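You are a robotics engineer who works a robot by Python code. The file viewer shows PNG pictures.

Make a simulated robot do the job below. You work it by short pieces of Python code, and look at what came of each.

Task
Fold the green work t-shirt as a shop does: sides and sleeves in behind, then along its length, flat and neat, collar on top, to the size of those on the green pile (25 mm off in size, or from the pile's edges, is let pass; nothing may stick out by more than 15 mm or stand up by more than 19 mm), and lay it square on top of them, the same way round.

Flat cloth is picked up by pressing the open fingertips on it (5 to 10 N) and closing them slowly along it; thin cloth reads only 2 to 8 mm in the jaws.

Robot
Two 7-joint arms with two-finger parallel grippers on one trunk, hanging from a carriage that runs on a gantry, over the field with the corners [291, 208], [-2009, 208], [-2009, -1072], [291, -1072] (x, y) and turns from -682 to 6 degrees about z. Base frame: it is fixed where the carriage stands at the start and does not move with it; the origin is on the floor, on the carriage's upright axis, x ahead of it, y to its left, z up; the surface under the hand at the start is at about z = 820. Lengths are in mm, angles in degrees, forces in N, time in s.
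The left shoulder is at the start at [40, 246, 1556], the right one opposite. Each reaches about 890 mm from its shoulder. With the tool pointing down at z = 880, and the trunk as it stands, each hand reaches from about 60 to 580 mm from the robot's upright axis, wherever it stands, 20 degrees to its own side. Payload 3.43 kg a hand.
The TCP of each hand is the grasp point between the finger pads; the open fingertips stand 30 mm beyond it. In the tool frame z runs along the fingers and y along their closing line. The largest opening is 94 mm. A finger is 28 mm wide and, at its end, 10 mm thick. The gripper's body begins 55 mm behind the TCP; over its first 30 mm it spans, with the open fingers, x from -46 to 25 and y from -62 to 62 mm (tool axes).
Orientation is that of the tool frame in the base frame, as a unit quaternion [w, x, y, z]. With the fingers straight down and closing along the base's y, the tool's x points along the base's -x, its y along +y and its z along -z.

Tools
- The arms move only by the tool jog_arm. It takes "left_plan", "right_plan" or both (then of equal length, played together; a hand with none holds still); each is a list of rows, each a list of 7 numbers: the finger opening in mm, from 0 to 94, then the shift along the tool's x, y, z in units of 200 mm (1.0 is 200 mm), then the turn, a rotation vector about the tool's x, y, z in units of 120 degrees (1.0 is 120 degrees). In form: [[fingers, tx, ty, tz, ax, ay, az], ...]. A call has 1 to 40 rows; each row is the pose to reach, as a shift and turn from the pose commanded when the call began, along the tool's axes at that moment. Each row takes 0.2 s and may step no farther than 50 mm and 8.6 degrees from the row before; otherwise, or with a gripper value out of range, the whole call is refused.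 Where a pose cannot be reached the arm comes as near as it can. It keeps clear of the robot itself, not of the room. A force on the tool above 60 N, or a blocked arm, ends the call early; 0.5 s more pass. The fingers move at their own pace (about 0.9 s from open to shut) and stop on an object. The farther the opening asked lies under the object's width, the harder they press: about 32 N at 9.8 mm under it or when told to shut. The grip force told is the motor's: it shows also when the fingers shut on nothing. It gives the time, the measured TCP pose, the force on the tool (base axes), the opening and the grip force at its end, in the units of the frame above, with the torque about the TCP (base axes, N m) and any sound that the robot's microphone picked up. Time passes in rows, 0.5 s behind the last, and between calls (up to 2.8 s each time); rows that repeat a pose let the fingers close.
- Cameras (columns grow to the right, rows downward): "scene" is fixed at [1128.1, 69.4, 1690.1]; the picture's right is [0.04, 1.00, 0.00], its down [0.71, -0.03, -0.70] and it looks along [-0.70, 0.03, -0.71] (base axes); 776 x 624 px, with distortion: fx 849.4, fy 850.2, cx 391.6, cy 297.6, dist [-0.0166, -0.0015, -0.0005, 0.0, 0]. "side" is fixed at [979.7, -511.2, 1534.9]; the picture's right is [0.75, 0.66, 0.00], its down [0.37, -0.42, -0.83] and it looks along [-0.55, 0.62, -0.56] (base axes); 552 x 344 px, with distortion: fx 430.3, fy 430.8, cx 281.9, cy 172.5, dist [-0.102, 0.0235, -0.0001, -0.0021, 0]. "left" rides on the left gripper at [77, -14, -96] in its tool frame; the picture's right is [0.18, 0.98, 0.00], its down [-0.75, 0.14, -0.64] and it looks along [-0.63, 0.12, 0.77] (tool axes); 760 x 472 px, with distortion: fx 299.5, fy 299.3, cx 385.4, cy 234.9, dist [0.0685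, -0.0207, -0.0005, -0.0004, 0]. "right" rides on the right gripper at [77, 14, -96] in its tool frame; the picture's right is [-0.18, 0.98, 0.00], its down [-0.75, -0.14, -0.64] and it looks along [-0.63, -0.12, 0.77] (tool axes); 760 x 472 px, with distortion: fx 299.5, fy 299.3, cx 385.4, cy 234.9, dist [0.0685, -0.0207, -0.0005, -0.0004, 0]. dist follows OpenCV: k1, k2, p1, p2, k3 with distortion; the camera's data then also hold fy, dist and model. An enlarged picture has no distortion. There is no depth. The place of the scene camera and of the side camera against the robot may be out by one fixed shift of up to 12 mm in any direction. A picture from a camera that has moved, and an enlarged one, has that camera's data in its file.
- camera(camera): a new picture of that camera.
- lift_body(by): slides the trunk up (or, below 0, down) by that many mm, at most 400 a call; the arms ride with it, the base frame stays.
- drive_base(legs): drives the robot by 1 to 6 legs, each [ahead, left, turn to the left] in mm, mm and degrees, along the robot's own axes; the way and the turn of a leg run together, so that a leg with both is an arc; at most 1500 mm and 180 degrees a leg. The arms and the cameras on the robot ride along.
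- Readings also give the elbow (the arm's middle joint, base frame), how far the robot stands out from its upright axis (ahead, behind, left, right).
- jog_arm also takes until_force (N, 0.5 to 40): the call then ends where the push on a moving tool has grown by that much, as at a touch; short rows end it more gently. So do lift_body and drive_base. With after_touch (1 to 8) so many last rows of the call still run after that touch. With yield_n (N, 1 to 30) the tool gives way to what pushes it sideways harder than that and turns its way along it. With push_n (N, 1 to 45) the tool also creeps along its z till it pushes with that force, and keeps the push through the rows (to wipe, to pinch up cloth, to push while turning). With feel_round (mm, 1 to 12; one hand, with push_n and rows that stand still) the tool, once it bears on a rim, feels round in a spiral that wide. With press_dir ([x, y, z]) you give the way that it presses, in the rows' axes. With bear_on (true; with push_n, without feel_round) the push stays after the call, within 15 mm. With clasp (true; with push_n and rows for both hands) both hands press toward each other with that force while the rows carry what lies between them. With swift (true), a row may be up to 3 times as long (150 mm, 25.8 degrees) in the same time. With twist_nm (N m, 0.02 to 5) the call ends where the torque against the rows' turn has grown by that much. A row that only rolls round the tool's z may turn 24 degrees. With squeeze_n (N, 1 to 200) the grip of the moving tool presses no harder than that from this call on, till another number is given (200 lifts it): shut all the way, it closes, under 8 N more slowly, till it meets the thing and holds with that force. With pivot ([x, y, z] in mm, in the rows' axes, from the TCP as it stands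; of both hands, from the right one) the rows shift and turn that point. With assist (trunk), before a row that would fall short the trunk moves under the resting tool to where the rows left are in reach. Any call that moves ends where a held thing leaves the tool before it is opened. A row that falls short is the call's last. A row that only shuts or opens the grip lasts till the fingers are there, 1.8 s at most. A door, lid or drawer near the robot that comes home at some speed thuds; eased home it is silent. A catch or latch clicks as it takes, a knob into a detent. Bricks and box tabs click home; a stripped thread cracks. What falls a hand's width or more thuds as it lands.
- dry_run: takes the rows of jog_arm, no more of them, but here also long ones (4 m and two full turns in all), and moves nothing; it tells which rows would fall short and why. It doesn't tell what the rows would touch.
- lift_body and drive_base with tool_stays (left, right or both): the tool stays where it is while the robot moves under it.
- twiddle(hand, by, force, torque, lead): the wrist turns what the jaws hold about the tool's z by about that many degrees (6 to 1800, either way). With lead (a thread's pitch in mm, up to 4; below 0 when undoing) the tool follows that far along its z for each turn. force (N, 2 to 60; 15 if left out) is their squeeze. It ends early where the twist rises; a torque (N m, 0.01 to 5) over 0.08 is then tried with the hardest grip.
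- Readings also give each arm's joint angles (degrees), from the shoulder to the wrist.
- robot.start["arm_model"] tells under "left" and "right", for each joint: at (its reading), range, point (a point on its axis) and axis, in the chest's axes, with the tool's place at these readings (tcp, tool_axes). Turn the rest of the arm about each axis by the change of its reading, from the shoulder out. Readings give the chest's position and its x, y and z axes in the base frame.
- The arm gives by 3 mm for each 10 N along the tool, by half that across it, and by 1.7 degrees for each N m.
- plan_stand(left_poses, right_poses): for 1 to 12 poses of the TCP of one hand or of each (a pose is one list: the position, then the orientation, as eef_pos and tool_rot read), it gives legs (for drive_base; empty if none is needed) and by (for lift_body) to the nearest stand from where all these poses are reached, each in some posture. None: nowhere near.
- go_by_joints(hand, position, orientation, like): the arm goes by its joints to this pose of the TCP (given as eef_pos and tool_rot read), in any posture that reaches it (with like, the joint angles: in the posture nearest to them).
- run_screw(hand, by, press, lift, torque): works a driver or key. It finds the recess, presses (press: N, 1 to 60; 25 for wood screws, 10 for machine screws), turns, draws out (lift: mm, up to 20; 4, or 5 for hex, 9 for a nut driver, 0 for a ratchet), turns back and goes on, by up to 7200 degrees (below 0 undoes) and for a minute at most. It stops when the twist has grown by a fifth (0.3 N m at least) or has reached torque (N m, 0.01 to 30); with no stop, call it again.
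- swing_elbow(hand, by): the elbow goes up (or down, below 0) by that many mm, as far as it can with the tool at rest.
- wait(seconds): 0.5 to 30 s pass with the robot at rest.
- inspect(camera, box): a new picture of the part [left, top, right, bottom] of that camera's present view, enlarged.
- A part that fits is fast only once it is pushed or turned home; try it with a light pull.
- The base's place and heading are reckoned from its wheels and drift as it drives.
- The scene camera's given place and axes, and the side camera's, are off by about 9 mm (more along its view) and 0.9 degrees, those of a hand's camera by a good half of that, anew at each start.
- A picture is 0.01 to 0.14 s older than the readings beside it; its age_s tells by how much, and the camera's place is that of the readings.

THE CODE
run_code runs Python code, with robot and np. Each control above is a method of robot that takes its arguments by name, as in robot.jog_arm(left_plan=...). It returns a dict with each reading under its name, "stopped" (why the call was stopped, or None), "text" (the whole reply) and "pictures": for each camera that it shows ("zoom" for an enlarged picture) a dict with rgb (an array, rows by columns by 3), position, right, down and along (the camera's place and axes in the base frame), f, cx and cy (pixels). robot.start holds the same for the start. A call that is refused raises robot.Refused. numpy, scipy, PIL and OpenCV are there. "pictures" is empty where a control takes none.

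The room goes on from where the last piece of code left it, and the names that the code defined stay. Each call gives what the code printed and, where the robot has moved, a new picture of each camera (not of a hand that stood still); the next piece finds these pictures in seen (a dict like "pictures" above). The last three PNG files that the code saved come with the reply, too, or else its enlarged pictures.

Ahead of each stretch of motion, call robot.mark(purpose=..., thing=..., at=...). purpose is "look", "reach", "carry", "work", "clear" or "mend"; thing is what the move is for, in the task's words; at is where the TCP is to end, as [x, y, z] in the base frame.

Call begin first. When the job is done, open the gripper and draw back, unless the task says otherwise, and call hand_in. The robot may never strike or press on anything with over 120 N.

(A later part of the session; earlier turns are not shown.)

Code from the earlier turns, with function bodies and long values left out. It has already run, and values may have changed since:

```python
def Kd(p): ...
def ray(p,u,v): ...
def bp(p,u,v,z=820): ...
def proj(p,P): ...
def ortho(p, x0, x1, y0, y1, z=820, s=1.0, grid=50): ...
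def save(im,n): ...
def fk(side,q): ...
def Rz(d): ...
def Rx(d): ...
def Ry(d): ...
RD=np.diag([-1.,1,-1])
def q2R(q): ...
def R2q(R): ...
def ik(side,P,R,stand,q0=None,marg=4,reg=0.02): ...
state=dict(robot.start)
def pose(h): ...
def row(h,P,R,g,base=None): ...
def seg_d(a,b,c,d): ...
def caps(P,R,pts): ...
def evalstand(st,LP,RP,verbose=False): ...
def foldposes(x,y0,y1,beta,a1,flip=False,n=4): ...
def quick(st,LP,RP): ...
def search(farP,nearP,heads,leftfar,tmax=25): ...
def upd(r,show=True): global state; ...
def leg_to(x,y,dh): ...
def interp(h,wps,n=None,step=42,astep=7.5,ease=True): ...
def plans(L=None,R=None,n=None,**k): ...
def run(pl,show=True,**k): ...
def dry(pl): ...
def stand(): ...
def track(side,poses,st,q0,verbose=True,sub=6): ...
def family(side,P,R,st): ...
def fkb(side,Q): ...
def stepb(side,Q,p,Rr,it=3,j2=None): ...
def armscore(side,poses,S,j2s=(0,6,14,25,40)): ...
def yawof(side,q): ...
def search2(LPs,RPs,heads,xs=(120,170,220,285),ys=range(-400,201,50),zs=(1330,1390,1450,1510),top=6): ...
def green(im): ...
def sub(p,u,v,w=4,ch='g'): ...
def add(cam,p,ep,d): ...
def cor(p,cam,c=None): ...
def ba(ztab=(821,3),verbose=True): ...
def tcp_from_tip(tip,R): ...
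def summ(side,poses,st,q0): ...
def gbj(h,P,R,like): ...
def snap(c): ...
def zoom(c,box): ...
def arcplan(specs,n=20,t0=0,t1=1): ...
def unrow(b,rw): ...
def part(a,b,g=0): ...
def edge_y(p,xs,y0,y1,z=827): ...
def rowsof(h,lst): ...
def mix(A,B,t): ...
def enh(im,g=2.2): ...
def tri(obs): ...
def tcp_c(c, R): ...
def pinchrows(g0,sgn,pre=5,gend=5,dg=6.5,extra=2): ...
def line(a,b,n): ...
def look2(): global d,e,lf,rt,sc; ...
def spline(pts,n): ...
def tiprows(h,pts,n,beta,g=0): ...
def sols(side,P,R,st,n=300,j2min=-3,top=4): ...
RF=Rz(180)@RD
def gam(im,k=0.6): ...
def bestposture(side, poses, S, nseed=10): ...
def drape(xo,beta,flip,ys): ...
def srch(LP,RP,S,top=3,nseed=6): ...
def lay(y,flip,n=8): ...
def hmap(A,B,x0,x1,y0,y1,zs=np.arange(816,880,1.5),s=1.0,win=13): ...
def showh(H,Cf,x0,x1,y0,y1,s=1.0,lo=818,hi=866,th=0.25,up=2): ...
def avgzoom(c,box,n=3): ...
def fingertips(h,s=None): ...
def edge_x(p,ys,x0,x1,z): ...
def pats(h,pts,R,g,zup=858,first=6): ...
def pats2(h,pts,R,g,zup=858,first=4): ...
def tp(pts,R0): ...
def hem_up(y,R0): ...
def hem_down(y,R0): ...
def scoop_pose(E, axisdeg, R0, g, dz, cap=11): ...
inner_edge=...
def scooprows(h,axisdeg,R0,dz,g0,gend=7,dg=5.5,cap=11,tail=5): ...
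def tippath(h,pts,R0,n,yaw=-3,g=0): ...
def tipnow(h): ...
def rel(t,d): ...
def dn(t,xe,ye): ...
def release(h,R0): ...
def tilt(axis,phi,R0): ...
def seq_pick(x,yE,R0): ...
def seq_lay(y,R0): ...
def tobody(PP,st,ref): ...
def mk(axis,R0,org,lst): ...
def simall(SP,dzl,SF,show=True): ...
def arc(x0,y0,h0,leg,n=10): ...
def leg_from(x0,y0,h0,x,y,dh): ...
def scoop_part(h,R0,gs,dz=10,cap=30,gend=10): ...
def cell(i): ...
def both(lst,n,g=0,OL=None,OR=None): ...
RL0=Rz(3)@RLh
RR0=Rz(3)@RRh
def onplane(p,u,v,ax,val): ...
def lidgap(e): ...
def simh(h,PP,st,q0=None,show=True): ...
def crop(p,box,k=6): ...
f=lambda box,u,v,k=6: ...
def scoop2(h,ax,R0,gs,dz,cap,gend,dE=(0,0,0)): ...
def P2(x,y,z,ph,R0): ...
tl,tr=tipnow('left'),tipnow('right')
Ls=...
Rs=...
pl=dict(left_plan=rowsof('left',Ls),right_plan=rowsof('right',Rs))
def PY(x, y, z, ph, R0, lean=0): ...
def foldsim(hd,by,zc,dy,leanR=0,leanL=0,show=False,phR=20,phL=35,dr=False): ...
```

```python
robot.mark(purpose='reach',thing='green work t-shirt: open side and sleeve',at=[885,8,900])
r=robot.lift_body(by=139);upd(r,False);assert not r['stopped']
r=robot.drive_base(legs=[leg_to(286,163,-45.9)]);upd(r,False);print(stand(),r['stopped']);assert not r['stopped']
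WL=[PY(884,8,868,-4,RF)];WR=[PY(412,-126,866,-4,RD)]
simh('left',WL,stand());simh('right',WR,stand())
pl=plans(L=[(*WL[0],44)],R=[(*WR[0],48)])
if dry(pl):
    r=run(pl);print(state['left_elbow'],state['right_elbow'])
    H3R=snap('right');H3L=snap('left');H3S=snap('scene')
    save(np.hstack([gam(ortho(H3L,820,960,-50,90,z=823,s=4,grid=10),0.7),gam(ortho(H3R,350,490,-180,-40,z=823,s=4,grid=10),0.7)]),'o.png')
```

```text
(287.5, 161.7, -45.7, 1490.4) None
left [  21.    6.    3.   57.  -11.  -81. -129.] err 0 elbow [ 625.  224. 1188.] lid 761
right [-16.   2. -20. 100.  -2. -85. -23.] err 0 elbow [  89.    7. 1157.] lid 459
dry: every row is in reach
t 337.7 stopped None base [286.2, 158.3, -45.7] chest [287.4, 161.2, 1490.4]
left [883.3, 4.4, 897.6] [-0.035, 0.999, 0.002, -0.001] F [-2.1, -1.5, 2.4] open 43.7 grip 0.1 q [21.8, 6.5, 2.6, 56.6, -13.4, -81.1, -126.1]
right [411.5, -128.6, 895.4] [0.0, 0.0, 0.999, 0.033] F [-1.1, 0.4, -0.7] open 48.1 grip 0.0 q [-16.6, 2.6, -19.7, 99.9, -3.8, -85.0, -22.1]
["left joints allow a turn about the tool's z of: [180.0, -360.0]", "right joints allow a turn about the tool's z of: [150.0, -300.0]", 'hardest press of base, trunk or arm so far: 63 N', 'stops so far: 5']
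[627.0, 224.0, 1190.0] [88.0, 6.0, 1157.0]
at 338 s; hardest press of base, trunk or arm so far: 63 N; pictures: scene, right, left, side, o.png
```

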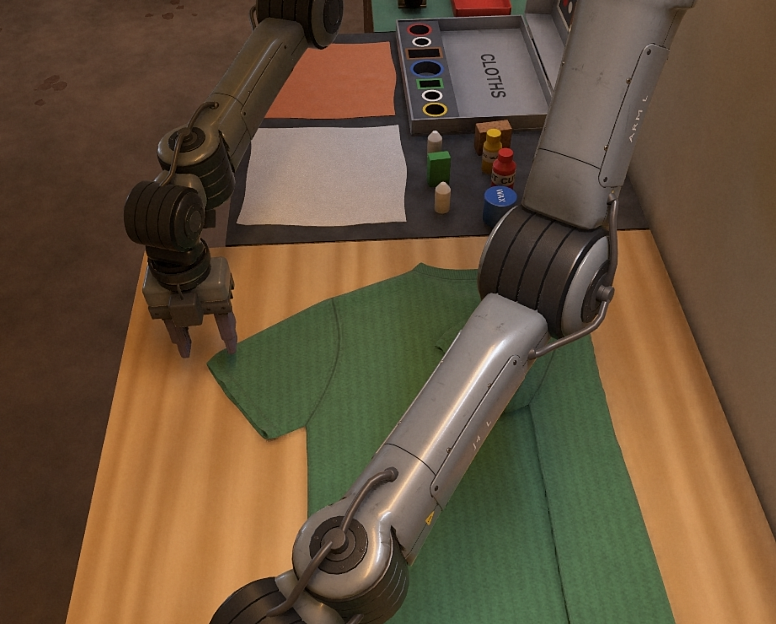

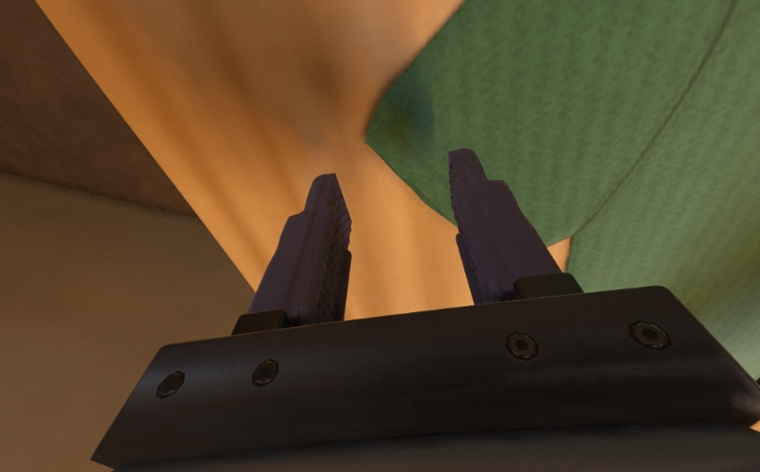

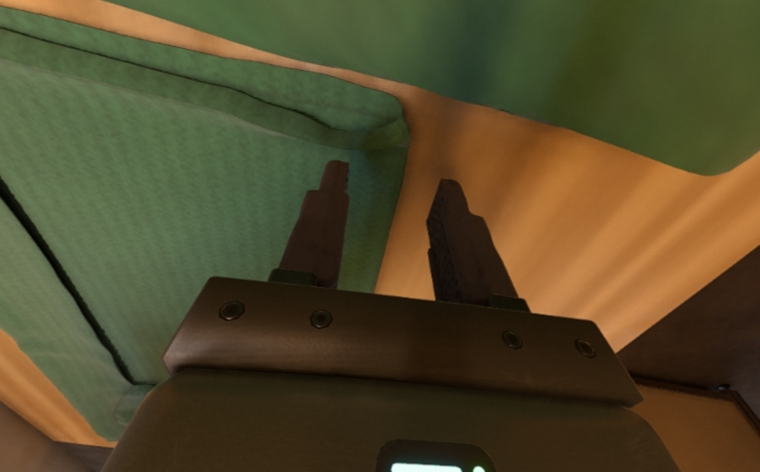

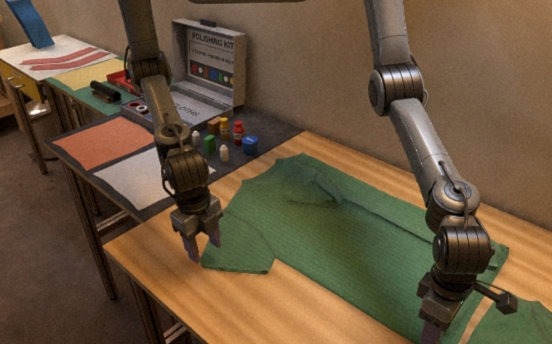

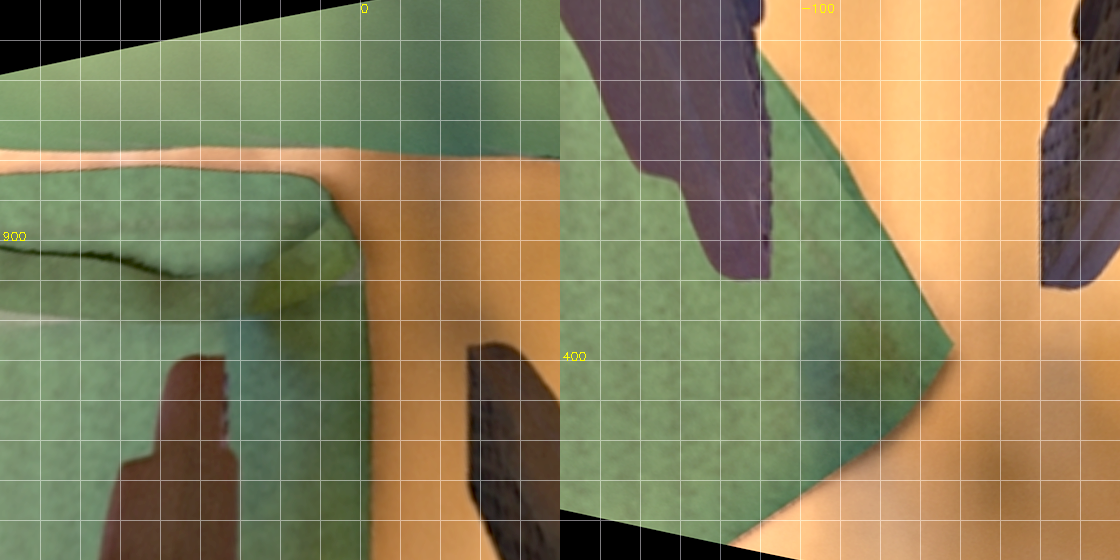

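```python
save(gam(avgzoom('left',[150,30,450,200])['rgb'],0.6),'a.png');save(gam(avgzoom('side',[420,225,530,344])['rgb'],0.6),'b.png')
save(gam(avgzoom('left',[0,0,260,170])['rgb'],0.6),'c.png')
```

```text
at 338 s; hardest press of base, trunk or arm so far: 63 N; pictures: a.png, b.png, c.png
```

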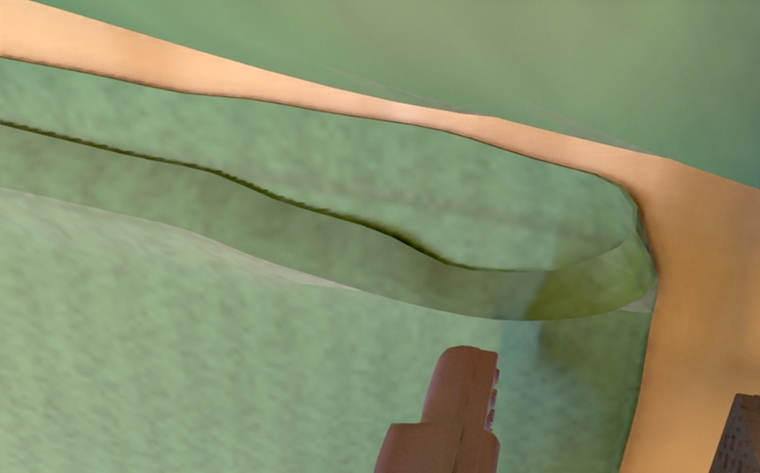

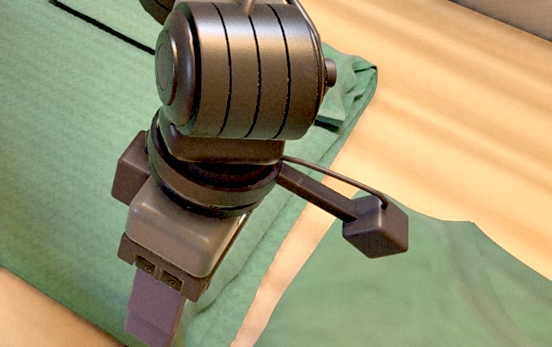

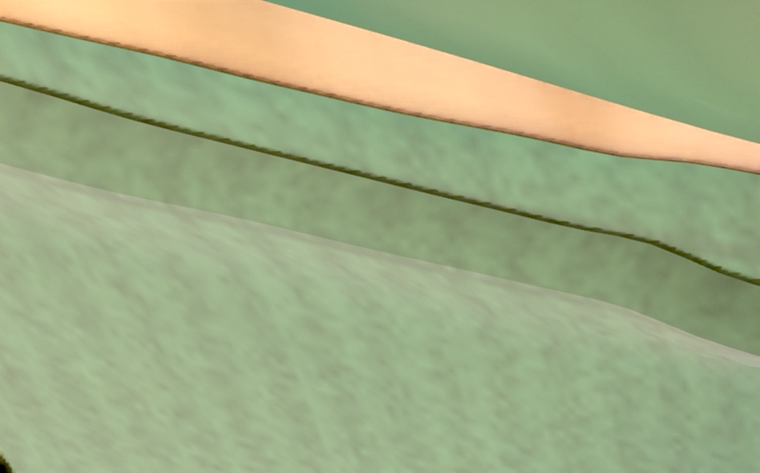

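```python
robot.mark(purpose='work',thing='green work t-shirt: scoop up the open side',at=[869,20,852])
EL=np.array([869,24,826.]);ER=np.array([404,-106,826.])
aL=scoop_pose(EL,-90,RF,42,3.6);aR=scoop_pose(ER,-90,RD,44,3.6)
pl=plans(L=[(aL[0]+[0,0,14],aL[1],42),(*aL,42)],R=[(aR[0]+[0,0,14],aR[1],44),(*aR,44)],n=4)
assert dry(pl);r=run(pl,False);assert not r['stopped']
r=run(dict(left_plan=[[42,0,0,0,0,0,0]]*4,right_plan=[[44,0,0,0,0,0,0]]*4),False,push_n=6)
print(inner_edge('left',-90),inner_edge('right',-90))
gs=[37,31,25,19,13,7,0,0,0]
r=run(dict(left_plan=scoop2('left',-90,RF,gs,3.6,11,5),right_plan=scoop2('right',-90,RD,gs,3.6,11,5)),push_n=6)
print(tipnow('left'),tipnow('right'))
save(gam(zoom('left',[260,80,520,240])['rgb']),'a.png');save(gam(zoom('right',[260,60,520,240])['rgb']),'b.png')
```

```text
dry: every row is in reach
["left joints allow a turn about the tool's z of: [180.0, -360.0]", "right joints allow a turn about the tool's z of: [90.0, -290.0]", 'hardest press of base, trunk or arm so far: 63 N', 'stops so far: 5']
["left joints allow a turn about the tool's z of: [180.0, -360.0]", "right joints allow a turn about the tool's z of: [90.0, -290.0]", 'hardest press of base, trunk or arm so far: 63 N', 'stops so far: 5']
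(array([869.2,  24. , 824.5]), array([869.2, -16.8, 821. ])) (array([ 404.3, -105.8,  823.7]), array([ 404.3, -150.5,  820.3]))
t 342.3 stopped None base [286.2, 158.4, -45.7] chest [287.5, 160.9, 1490.5]
left [870.1, 16.0, 852.9] [-0.094, 0.996, -0.003, 0.001] F [-3.5, -1.8, 5.3] open 2.5 grip 24.2 q [25.5, 7.8, -6.3, 43.7, -9.7, -76.2, -123.7]
right [404.6, -114.1, 851.3] [0.0, 0.0, 0.995, 0.098] F [-2.1, -1.8, 4.9] open 2.7 grip 22.4 q [-16.7, -5.0, -9.8, 90.7, -9.9, -81.6, -27.4]
["left joints allow a turn about the tool's z of: [100.0, -360.0]", "right joints allow a turn about the tool's z of: [70.0, -290.0]", 'hardest press of base, trunk or arm so far: 63 N', 'stops so far: 5']
[870.2  21.6 823.4] [ 404.6 -108.2  821.9]
at 342 s; hardest press of base, trunk or arm so far: 63 N; pictures: scene, right, left, side, a.png, b.png
```

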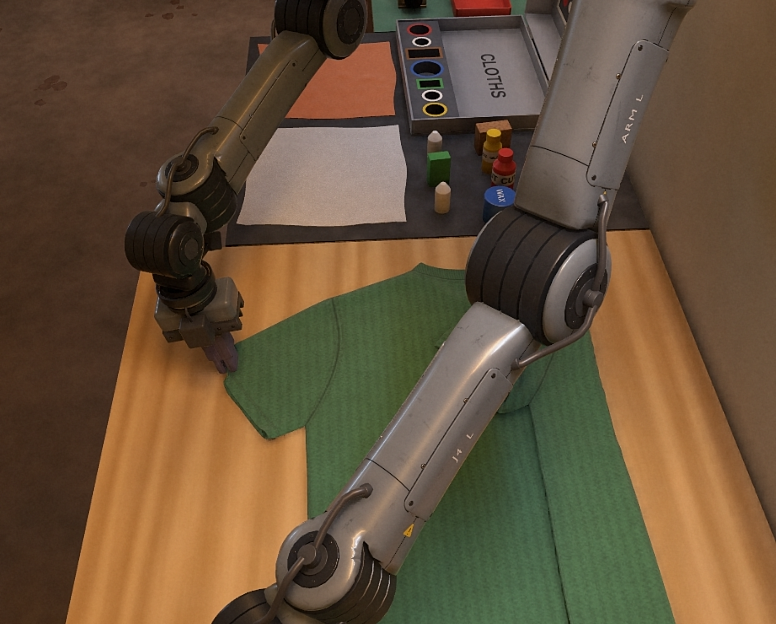

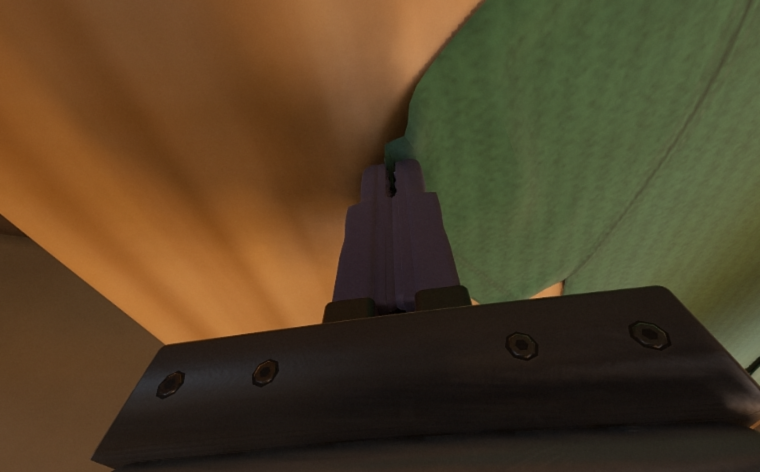

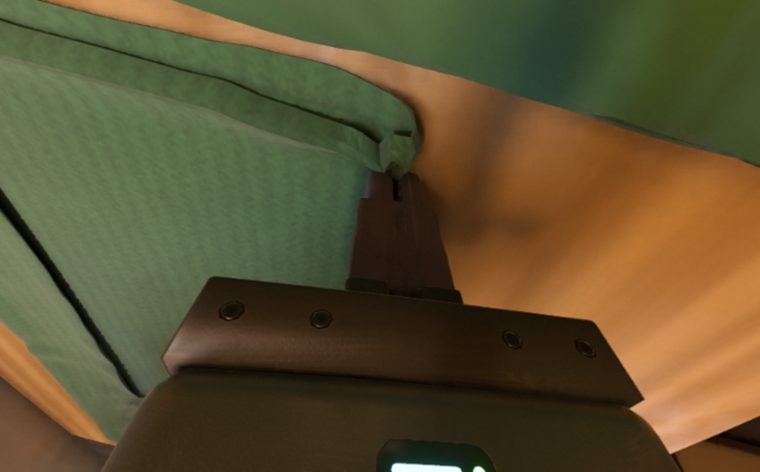

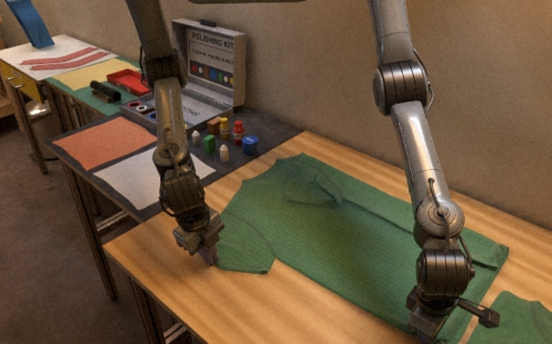

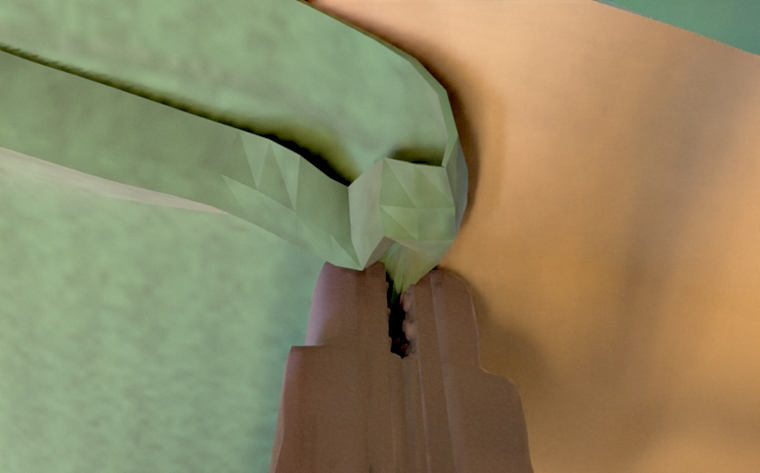

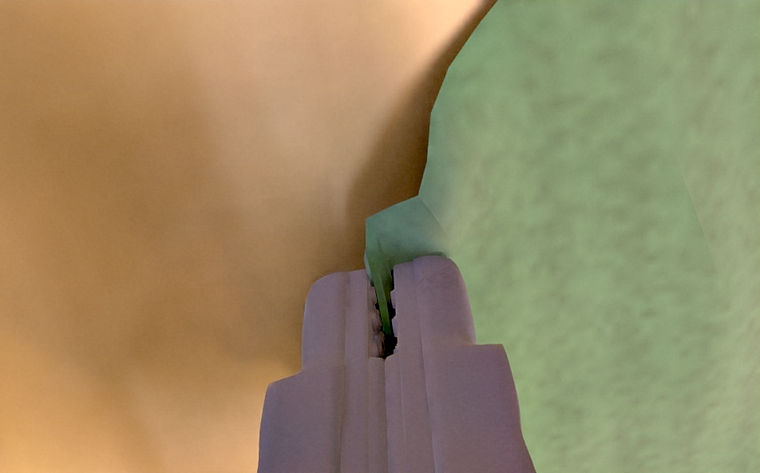

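```python
robot.mark(purpose='mend',thing='green work t-shirt: draw it clear of the pile',at=[838,-84,862])
pl={}
for h in('left','right'):
    P,R=pose(h);pl[h+'_plan']=[row(h,P+[0,0,5],R,0),row(h,P+[0,-2,10],R,0)]
r=run(pl,False)
x0,y0,h0=state['robot x, y, heading']
r=robot.drive_base(legs=[leg_to(x0-31,y0-98,0)]);upd(r);print(tipnow('left'),tipnow('right'))
H4S=snap('scene');H4D=snap('side');H4L=snap('left')
save(gam(ortho(H4S,150,760,-260,340,z=825,s=1.3),0.8),'o.png')
save(gam(ortho(H4D,150,950,-260,340,z=825,s=1.0),0.8),'o2.png')
```

```text
["left joints allow a turn about the tool's z of: [110.0, -360.0]", "right joints allow a turn about the tool's z of: [80.0, -290.0]", 'hardest press of base, trunk or arm so far: 63 N', 'stops so far: 5']
t 344.9 stopped None base [257.3, 70.9, -45.4] chest [257.4, 66.6, 1490.4]
left [839.4, -79.9, 862.4] [-0.093, 0.996, -0.003, 0.001] F [-0.2, -0.8, 2.0] open 2.5 grip 23.2 q [24.5, 7.8, -5.8, 46.9, -10.4, -78.4, -123.3]
right [374.4, -209.9, 859.0] [0.001, 0.0, 0.995, 0.098] F [-1.9, 1.7, 0.1] open 2.5 grip 22.6 q [-17.1, -5.2, -9.4, 92.3, -10.2, -82.8, -27.5]
[839.5 -74.3 832.9] [ 374.5 -204.   829.6]
at 345 s; hardest press of base, trunk or arm so far: 63 N; pictures: scene, right, left, side, o.png, o2.png
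```

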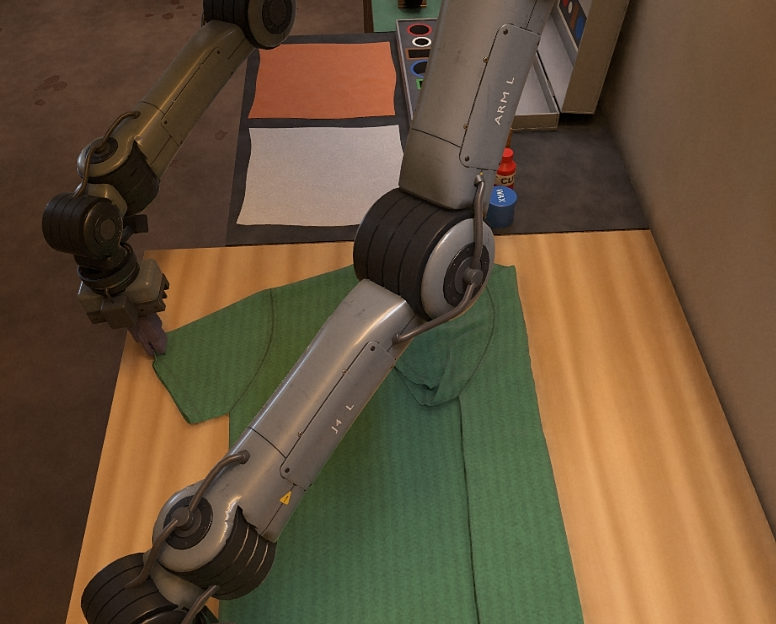

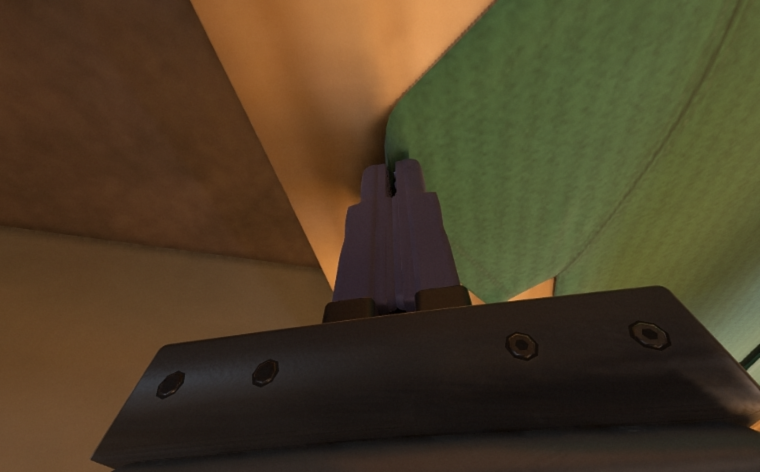

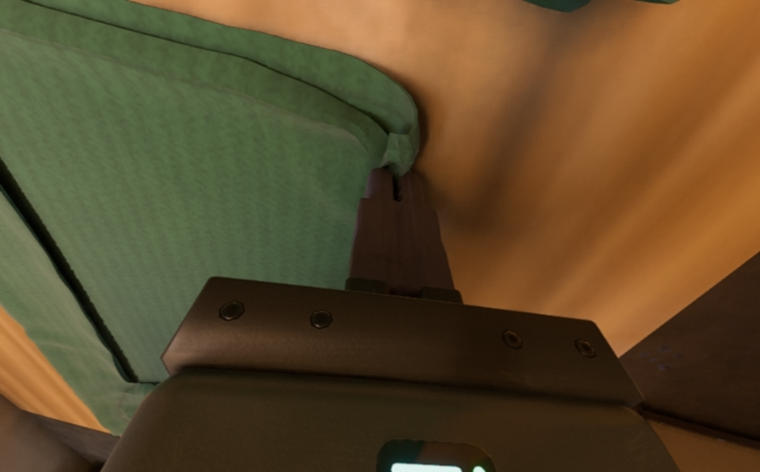

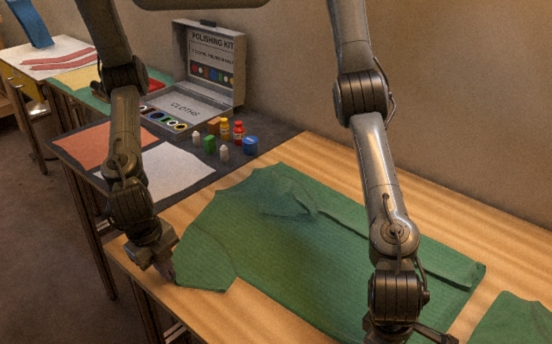

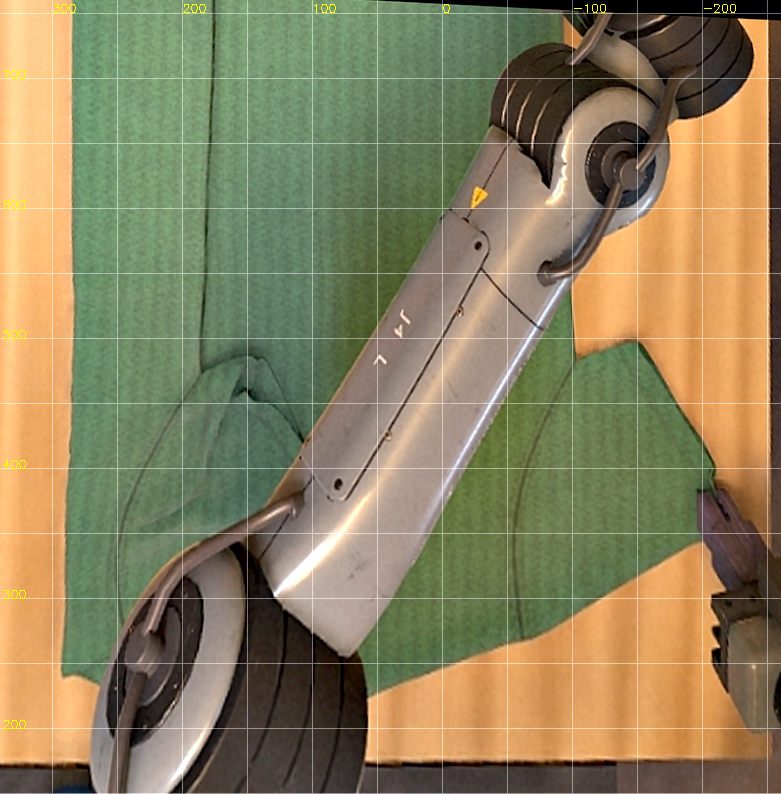

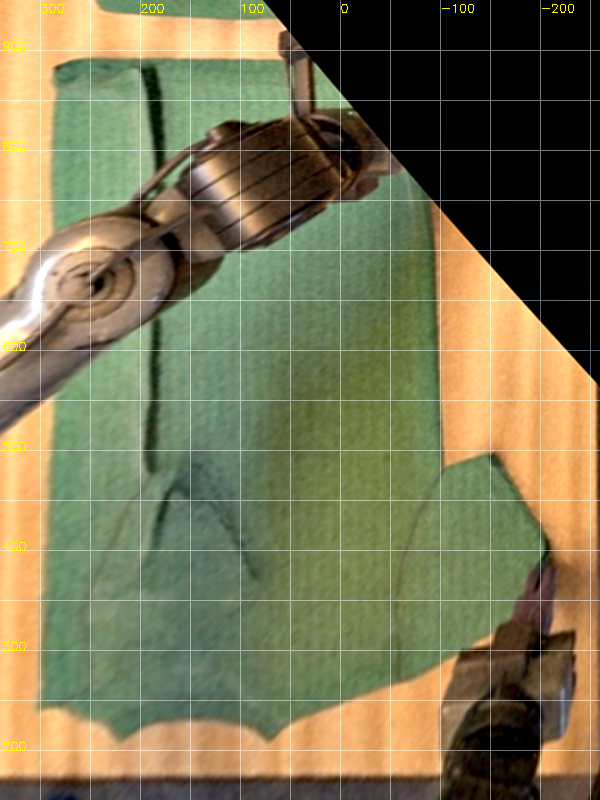

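```python
S1=stand();S2=(S1[0],S1[1]+115,S1[2],S1[3])
A_L=[PY(839.7,-69,850,-7,RF),PY(840,-57,866,3,RF)]
A_R=[PY(375,-185,885,-10,RD),PY(375.5,-135,950,-6,RD),PY(376,-48,1000,0,RD)]
B_L=[PY(841,67,852,22,RF),PY(842,69,835,35,RF)]
B_R=[PY(378,140,965,7,RD),PY(380,188,905,15,RD),PY(382,208,846,22,RD)]
for h,A_,B_ in(('left',A_L,B_L),('right',A_R,B_R)):
    Q=simh(h,A_,S1);simh(h,B_,S2,Q[-1])
    dry({h+'_plan':[row(h,P,R,0) for P,R in A_+tobody(B_,S2,S1)]})
```

```text
left [  20.    8.   -0.   56.  -13.  -81. -124.] err 0 elbow [ 593.  140. 1185.] lid 756
left [  13.    4.   13.   68.  -20.  -80. -128.] err 0 elbow [ 557.  159. 1168.] lid 715
left [  11.   -3.   37.   68.  -37.  -68. -136.] err 0 elbow [ 528.  263. 1163.] lid 654
left [  14.   -2.   51.   58.  -49.  -59. -141.] err 0 elbow [ 544.  263. 1167.] lid 671
dry: every row is in reach
right [-21.  -4. -15. 104.  -9. -90. -24.] err 0 elbow [  65.  -48. 1165.] lid 502
right [-22.   6. -31. 117.  -6. -97.  -9.] err 0 elbow [  23.  -74. 1167.] lid 514
right [ -11.   15.  -58.  123.   -8. -105.   22.] err 0 elbow [  32. -143. 1159.] lid 582
right [   1.   11.  -81.  111.  -10. -104.   45.] err 0 elbow [  94.  -54. 1152.] lid 517
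right [   8.    2.  -96.   92.   -9. -101.   59.] err 0 elbow [ 157.  -37. 1154.] lid 529
right [   9.   -8. -105.   72.   -7.  -96.   64.] err 0 elbow [ 196.    0. 1162.] lid 520
dry: every row is in reach
at 345 s; hardest press of base, trunk or arm so far: 63 N; pictures: scene, side
```

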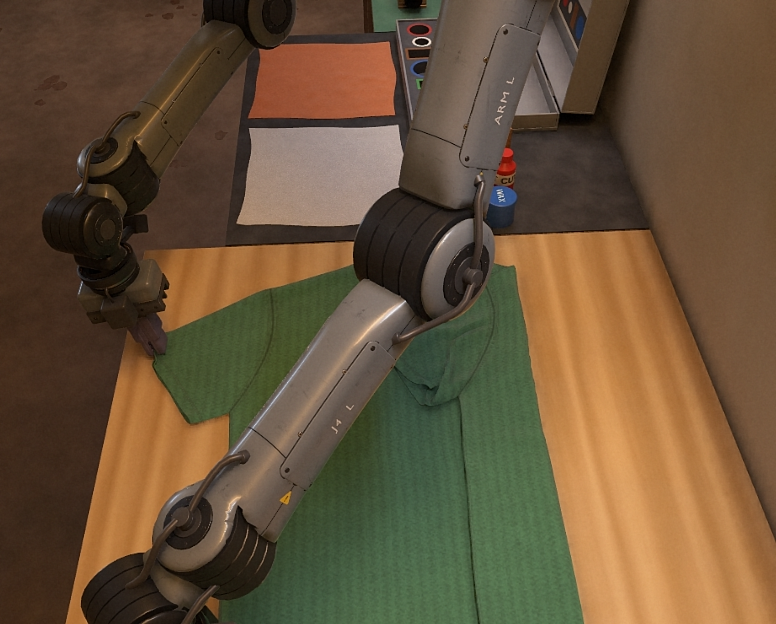

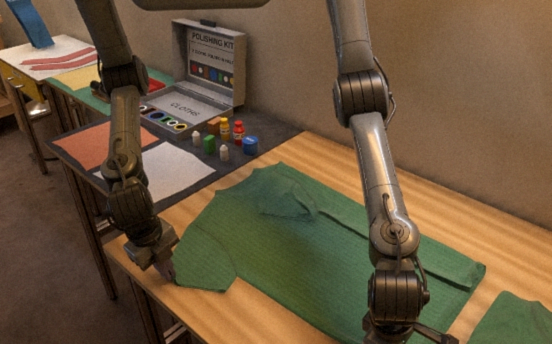

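```python
robot.mark(purpose='work',thing='green work t-shirt: fold the side and sleeve in',at=[842,86,860])
r=run(plans(L=[(P,R,0) for P,R in A_L],R=[(P,R,0) for P,R in A_R],n=10),False);assert not r['stopped']
x0,y0,h0=state['robot x, y, heading']
r=robot.drive_base(legs=[leg_to(x0,y0+108,0)]);upd(r);print(tipnow('left'),tipnow('right'));assert not r['stopped']
H5S=snap('scene');H5D=snap('side');H5L=snap('left')
print(edge_y(H5S,[230,260,300,400,500,600,700,740],-80,60),edge_y(H5D,[300,400,500,600,700,780],-80,60),edge_y(H5L,[800,830,860,880],-80,60))
```

```text
["left joints allow a turn about the tool's z of: [180.0, -360.0]", "right joints allow a turn about the tool's z of: [170.0, 0.0]", 'hardest press of base, trunk or arm so far: 63 N', 'stops so far: 5']
t 349.2 stopped None base [255.7, 174.0, -45.3] chest [256.6, 175.3, 1490.4]
left [839.3, 54.1, 896.1] [0.025, 1.0, 0.001, 0.001] F [-2.1, -3.6, 2.9] open 2.5 grip 23.5 q [12.7, 4.4, 13.1, 68.4, -21.0, -79.6, -127.6]
right [375.4, 60.8, 1029.7] [0.0, 0.0, 1.0, 0.001] F [-0.9, 0.0, -1.1] open 2.5 grip 22.7 q [-11.1, 15.0, -58.5, 123.0, -7.2, -104.6, 21.2]
[839.4  52.6 866.1] [375.4  60.9 999.7]
{230: 41.5, 260: 0.5, 300: 0.0, 400: -2.5, 500: -5.5, 600: -4.0, 700: -1.5, 740: None} {300: -0.5, 400: 0.0, 500: -6.0, 600: -3.5, 700: -1.5, 780: 1.0} {800: 0.0, 830: 1.0, 860: 1.5, 880: None}
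at 351 s; hardest press of base, trunk or arm so far: 63 N; pictures: scene, right, left, side
```

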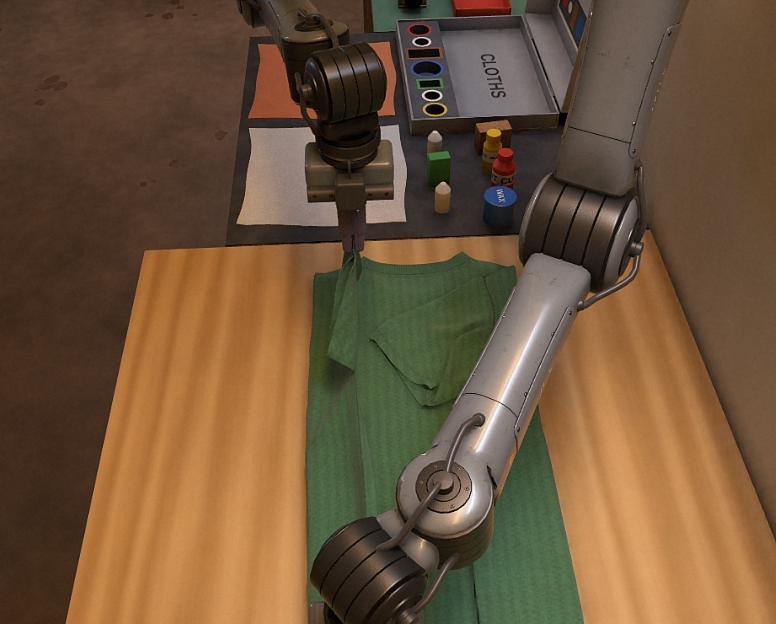

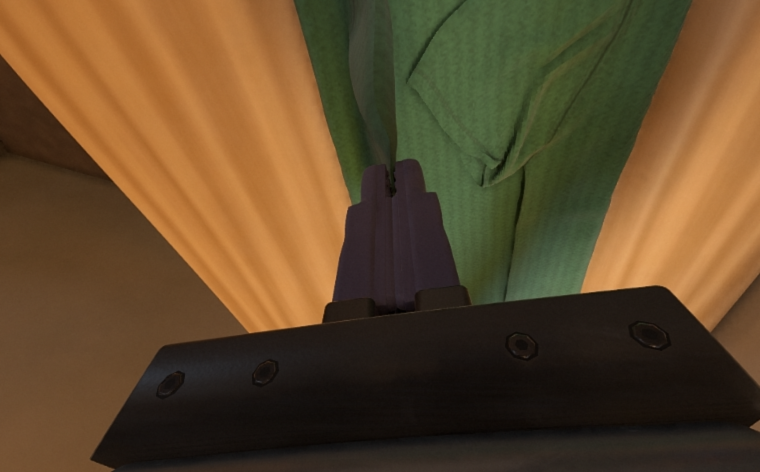

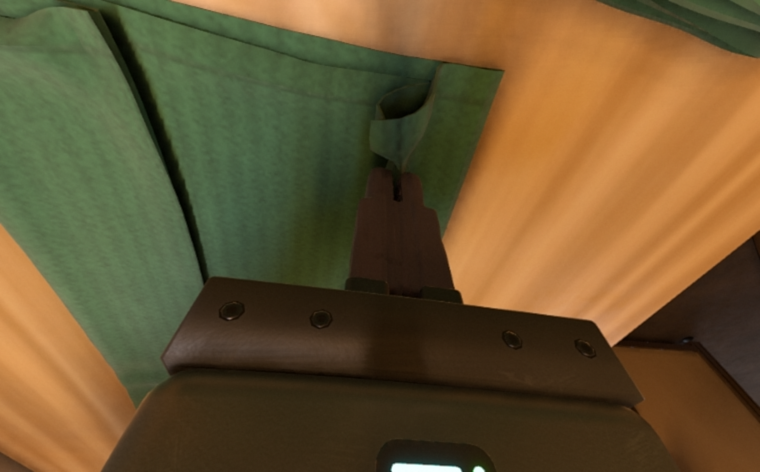

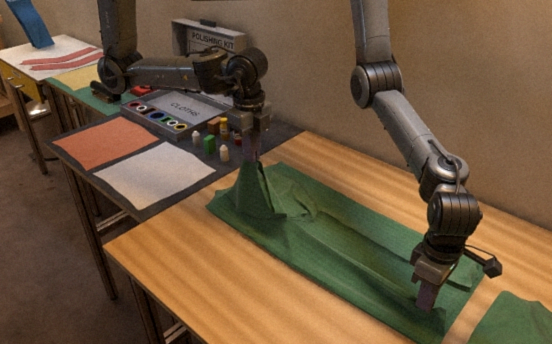

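```python
B_L=[PY(840.5,62,858,14,RF),PY(841.5,69,846,26,RF),PY(842,72,835,35,RF)]
B_R=[PY(377,110,1003,4,RD),PY(379,160,968,9,RD),PY(380.5,194,922,14,RD),PY(381.5,210,876,18,RD),PY(382,215,846,20,RD)]
pl=plans(L=[(P,R,0) for P,R in B_L],R=[(P,R,0) for P,R in B_R],n=13)
if dry(pl):
    r=run(pl)
    H5S=snap('scene');H5D=snap('side');H5L=snap('left')
    print(edge_y(H5S,[245,260,300,400,500,600,700,740],-80,60),edge_y(H5D,[300,400,500,600,700,780],-80,60),edge_y(H5L,[800,830,860,875],-80,60))
    print(edge_y(H5S,[245,260,300,400,500,600,700,740],340,240))
    save(gam(ortho(H5S,150,760,-60,340,z=830,s=1.4),0.8),'o.png');save(gam(zoom('side',[195,140,375,260])['rgb']),'c.png')
```

```text
dry: every row is in reach
t 354.0 stopped None base [255.7, 174.4, -45.3] chest [256.6, 175.7, 1491.0]
left [842.0, 89.7, 860.0] [0.3, 0.954, 0.0, -0.002] F [-1.3, -4.2, 4.2] open 2.5 grip 23.0 q [14.3, -1.3, 52.8, 57.7, -49.8, -60.0, -141.1]
right [382.6, 225.3, 874.2] [-0.002, 0.001, 0.985, -0.173] F [-1.1, -1.2, 1.4] open 2.5 grip 22.0 q [8.2, -8.3, -104.9, 71.2, -1.3, -94.3, 59.5]
["left joints allow a turn about the tool's z of: [170.0, -360.0]", "right joints allow a turn about the tool's z of: [10.0, 0.0]", 'hardest press of base, trunk or arm so far: 63 N', 'stops so far: 5']
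{245: 24.5, 260: 23.5, 300: 23.0, 400: 17.5, 500: 14.0, 600: 9.5, 700: -0.5, 740: 0.5} {300: 22.0, 400: None, 500: 17.0, 600: 10.0, 700: -1.5, 780: -1.0} {800: 2.0, 830: 2.0, 860: 2.5, 875: 2.5}
{245: None, 260: None, 300: None, 400: 286.0, 500: 283.5, 600: 279.5, 700: None, 740: None}
at 354 s; hardest press of base, trunk or arm so far: 63 N; pictures: scene, right, left, side, o.png, c.png
```

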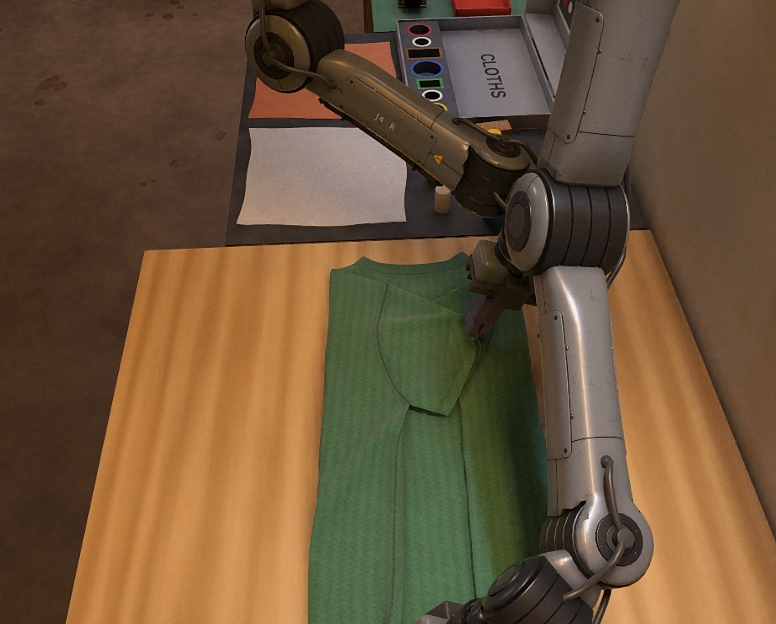

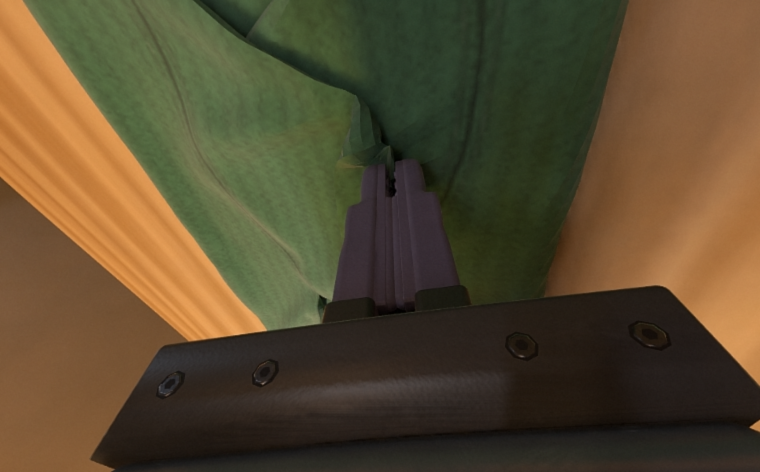

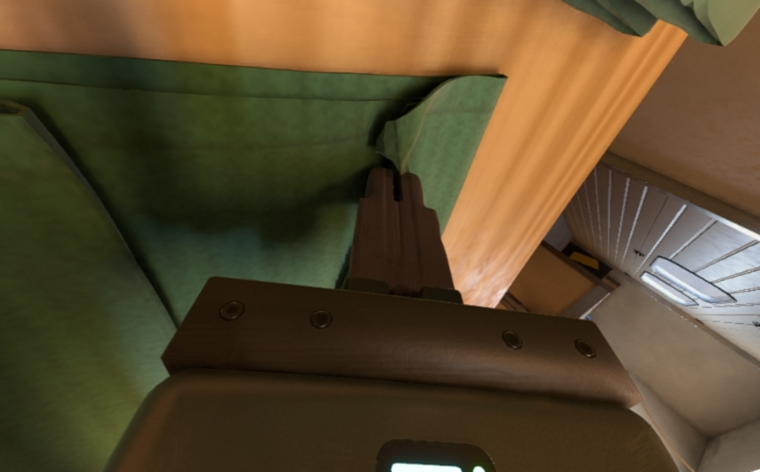

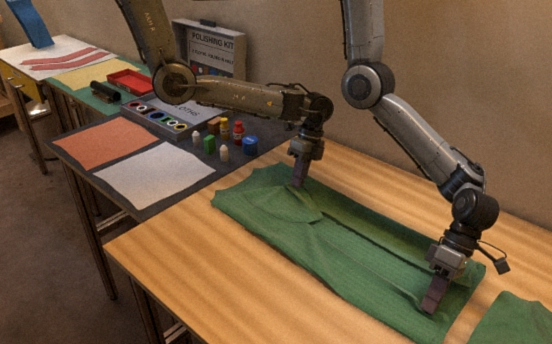

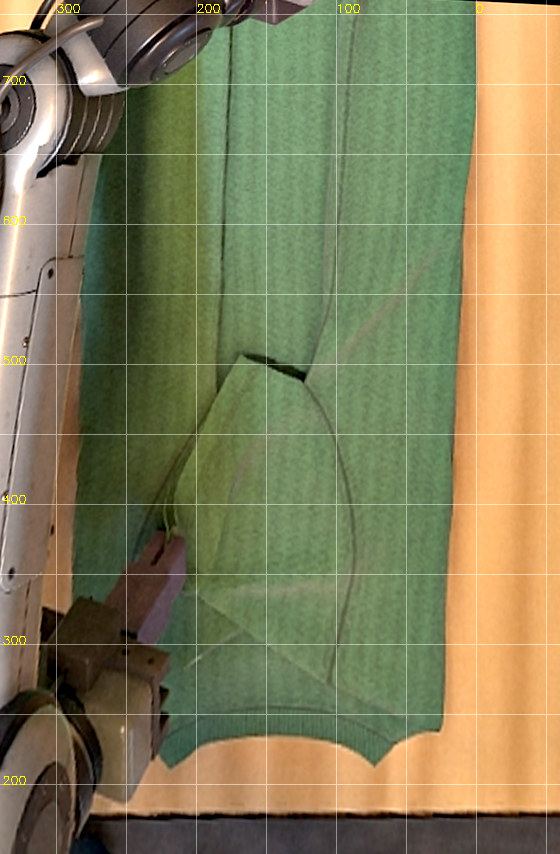

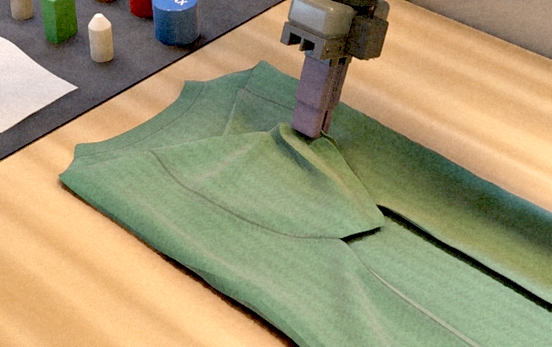

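```python
robot.mark(purpose='clear',thing='green work t-shirt: side and sleeve',at=[842,130,930])
Ls=[(*PY(842,y,z,ph,RF),g) for y,z,ph,g in[(78,837,35,0),(84,835,35,0),(84,834,35,0),(84,834,34,20),(85,833,32,20),(90,832,28,20),(101,831,22,20),(113,830,16,20),(125,830,10,20),(136,832,5,20),(140,850,2,20),(135,880,0,20),(128,900,0,20)]]
Rs=[(*PY(382,y,z,ph,RD),g) for y,z,ph,g in[(215,845,20,0),(215,843,20,0),(215,842,19,0),(215,842,19,18),(216,841,18,18),(221,840,15,18),(230,839,11,18),(240,838,7,18),(250,838,3,18),(258,840,0,18),(258,856,0,18),(245,882,0,18),(225,900,0,18)]]
pl=dict(left_plan=rowsof('left',Ls),right_plan=rowsof('right',Rs))
if dry(pl):
    r=run(pl)
    H6S=snap('scene');H6D=snap('side');H6L=snap('left');H6R=snap('right')
    print(edge_y(H6S,[245,260,300,400,500,600,700,740],-80,60),edge_y(H6L,[780,800,830,860,875],-80,60))
    save(np.hstack([gam(ortho(H6R,300,560,60,320,z=835,s=2.4),0.8),gam(ortho(H6L,680,940,-30,310,z=828,s=2.4),0.8)]),'o.png');save(gam(zoom('side',[195,140,375,260])['rgb']),'c.png')
```

```text
dry: every row is in reach
t 357.8 stopped None base [255.7, 174.4, -45.3] chest [256.7, 175.7, 1491.0]
left [842.6, 127.4, 929.6] [0.002, 1.0, 0.001, 0.001] F [-1.6, -2.2, 2.4] open 20.5 grip 0.1 q [6.6, 3.5, 22.9, 81.2, -28.2, -88.3, -129.4]
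right [381.5, 225.5, 929.6] [0.003, -0.001, 1.0, -0.004] F [-1.4, 0.5, -1.1] open 17.6 grip 0.0 q [0.3, 3.7, -87.2, 93.7, -8.2, -90.0, 49.8]
["left joints allow a turn about the tool's z of: [130.0, -360.0]", "right joints allow a turn about the tool's z of: [200.0, -290.0]", 'hardest press of base, trunk or arm so far: 63 N', 'stops so far: 5']
{245: 24.5, 260: 23.5, 300: 23.0, 400: 18.0, 500: 17.0, 600: 18.5, 700: 21.5, 740: 25.5} {780: 31.0, 800: 35.0, 830: 40.5, 860: 46.0, 875: 48.5}
at 358 s; hardest press of base, trunk or arm so far: 63 N; pictures: scene, right, left, side, o.png, c.png
```

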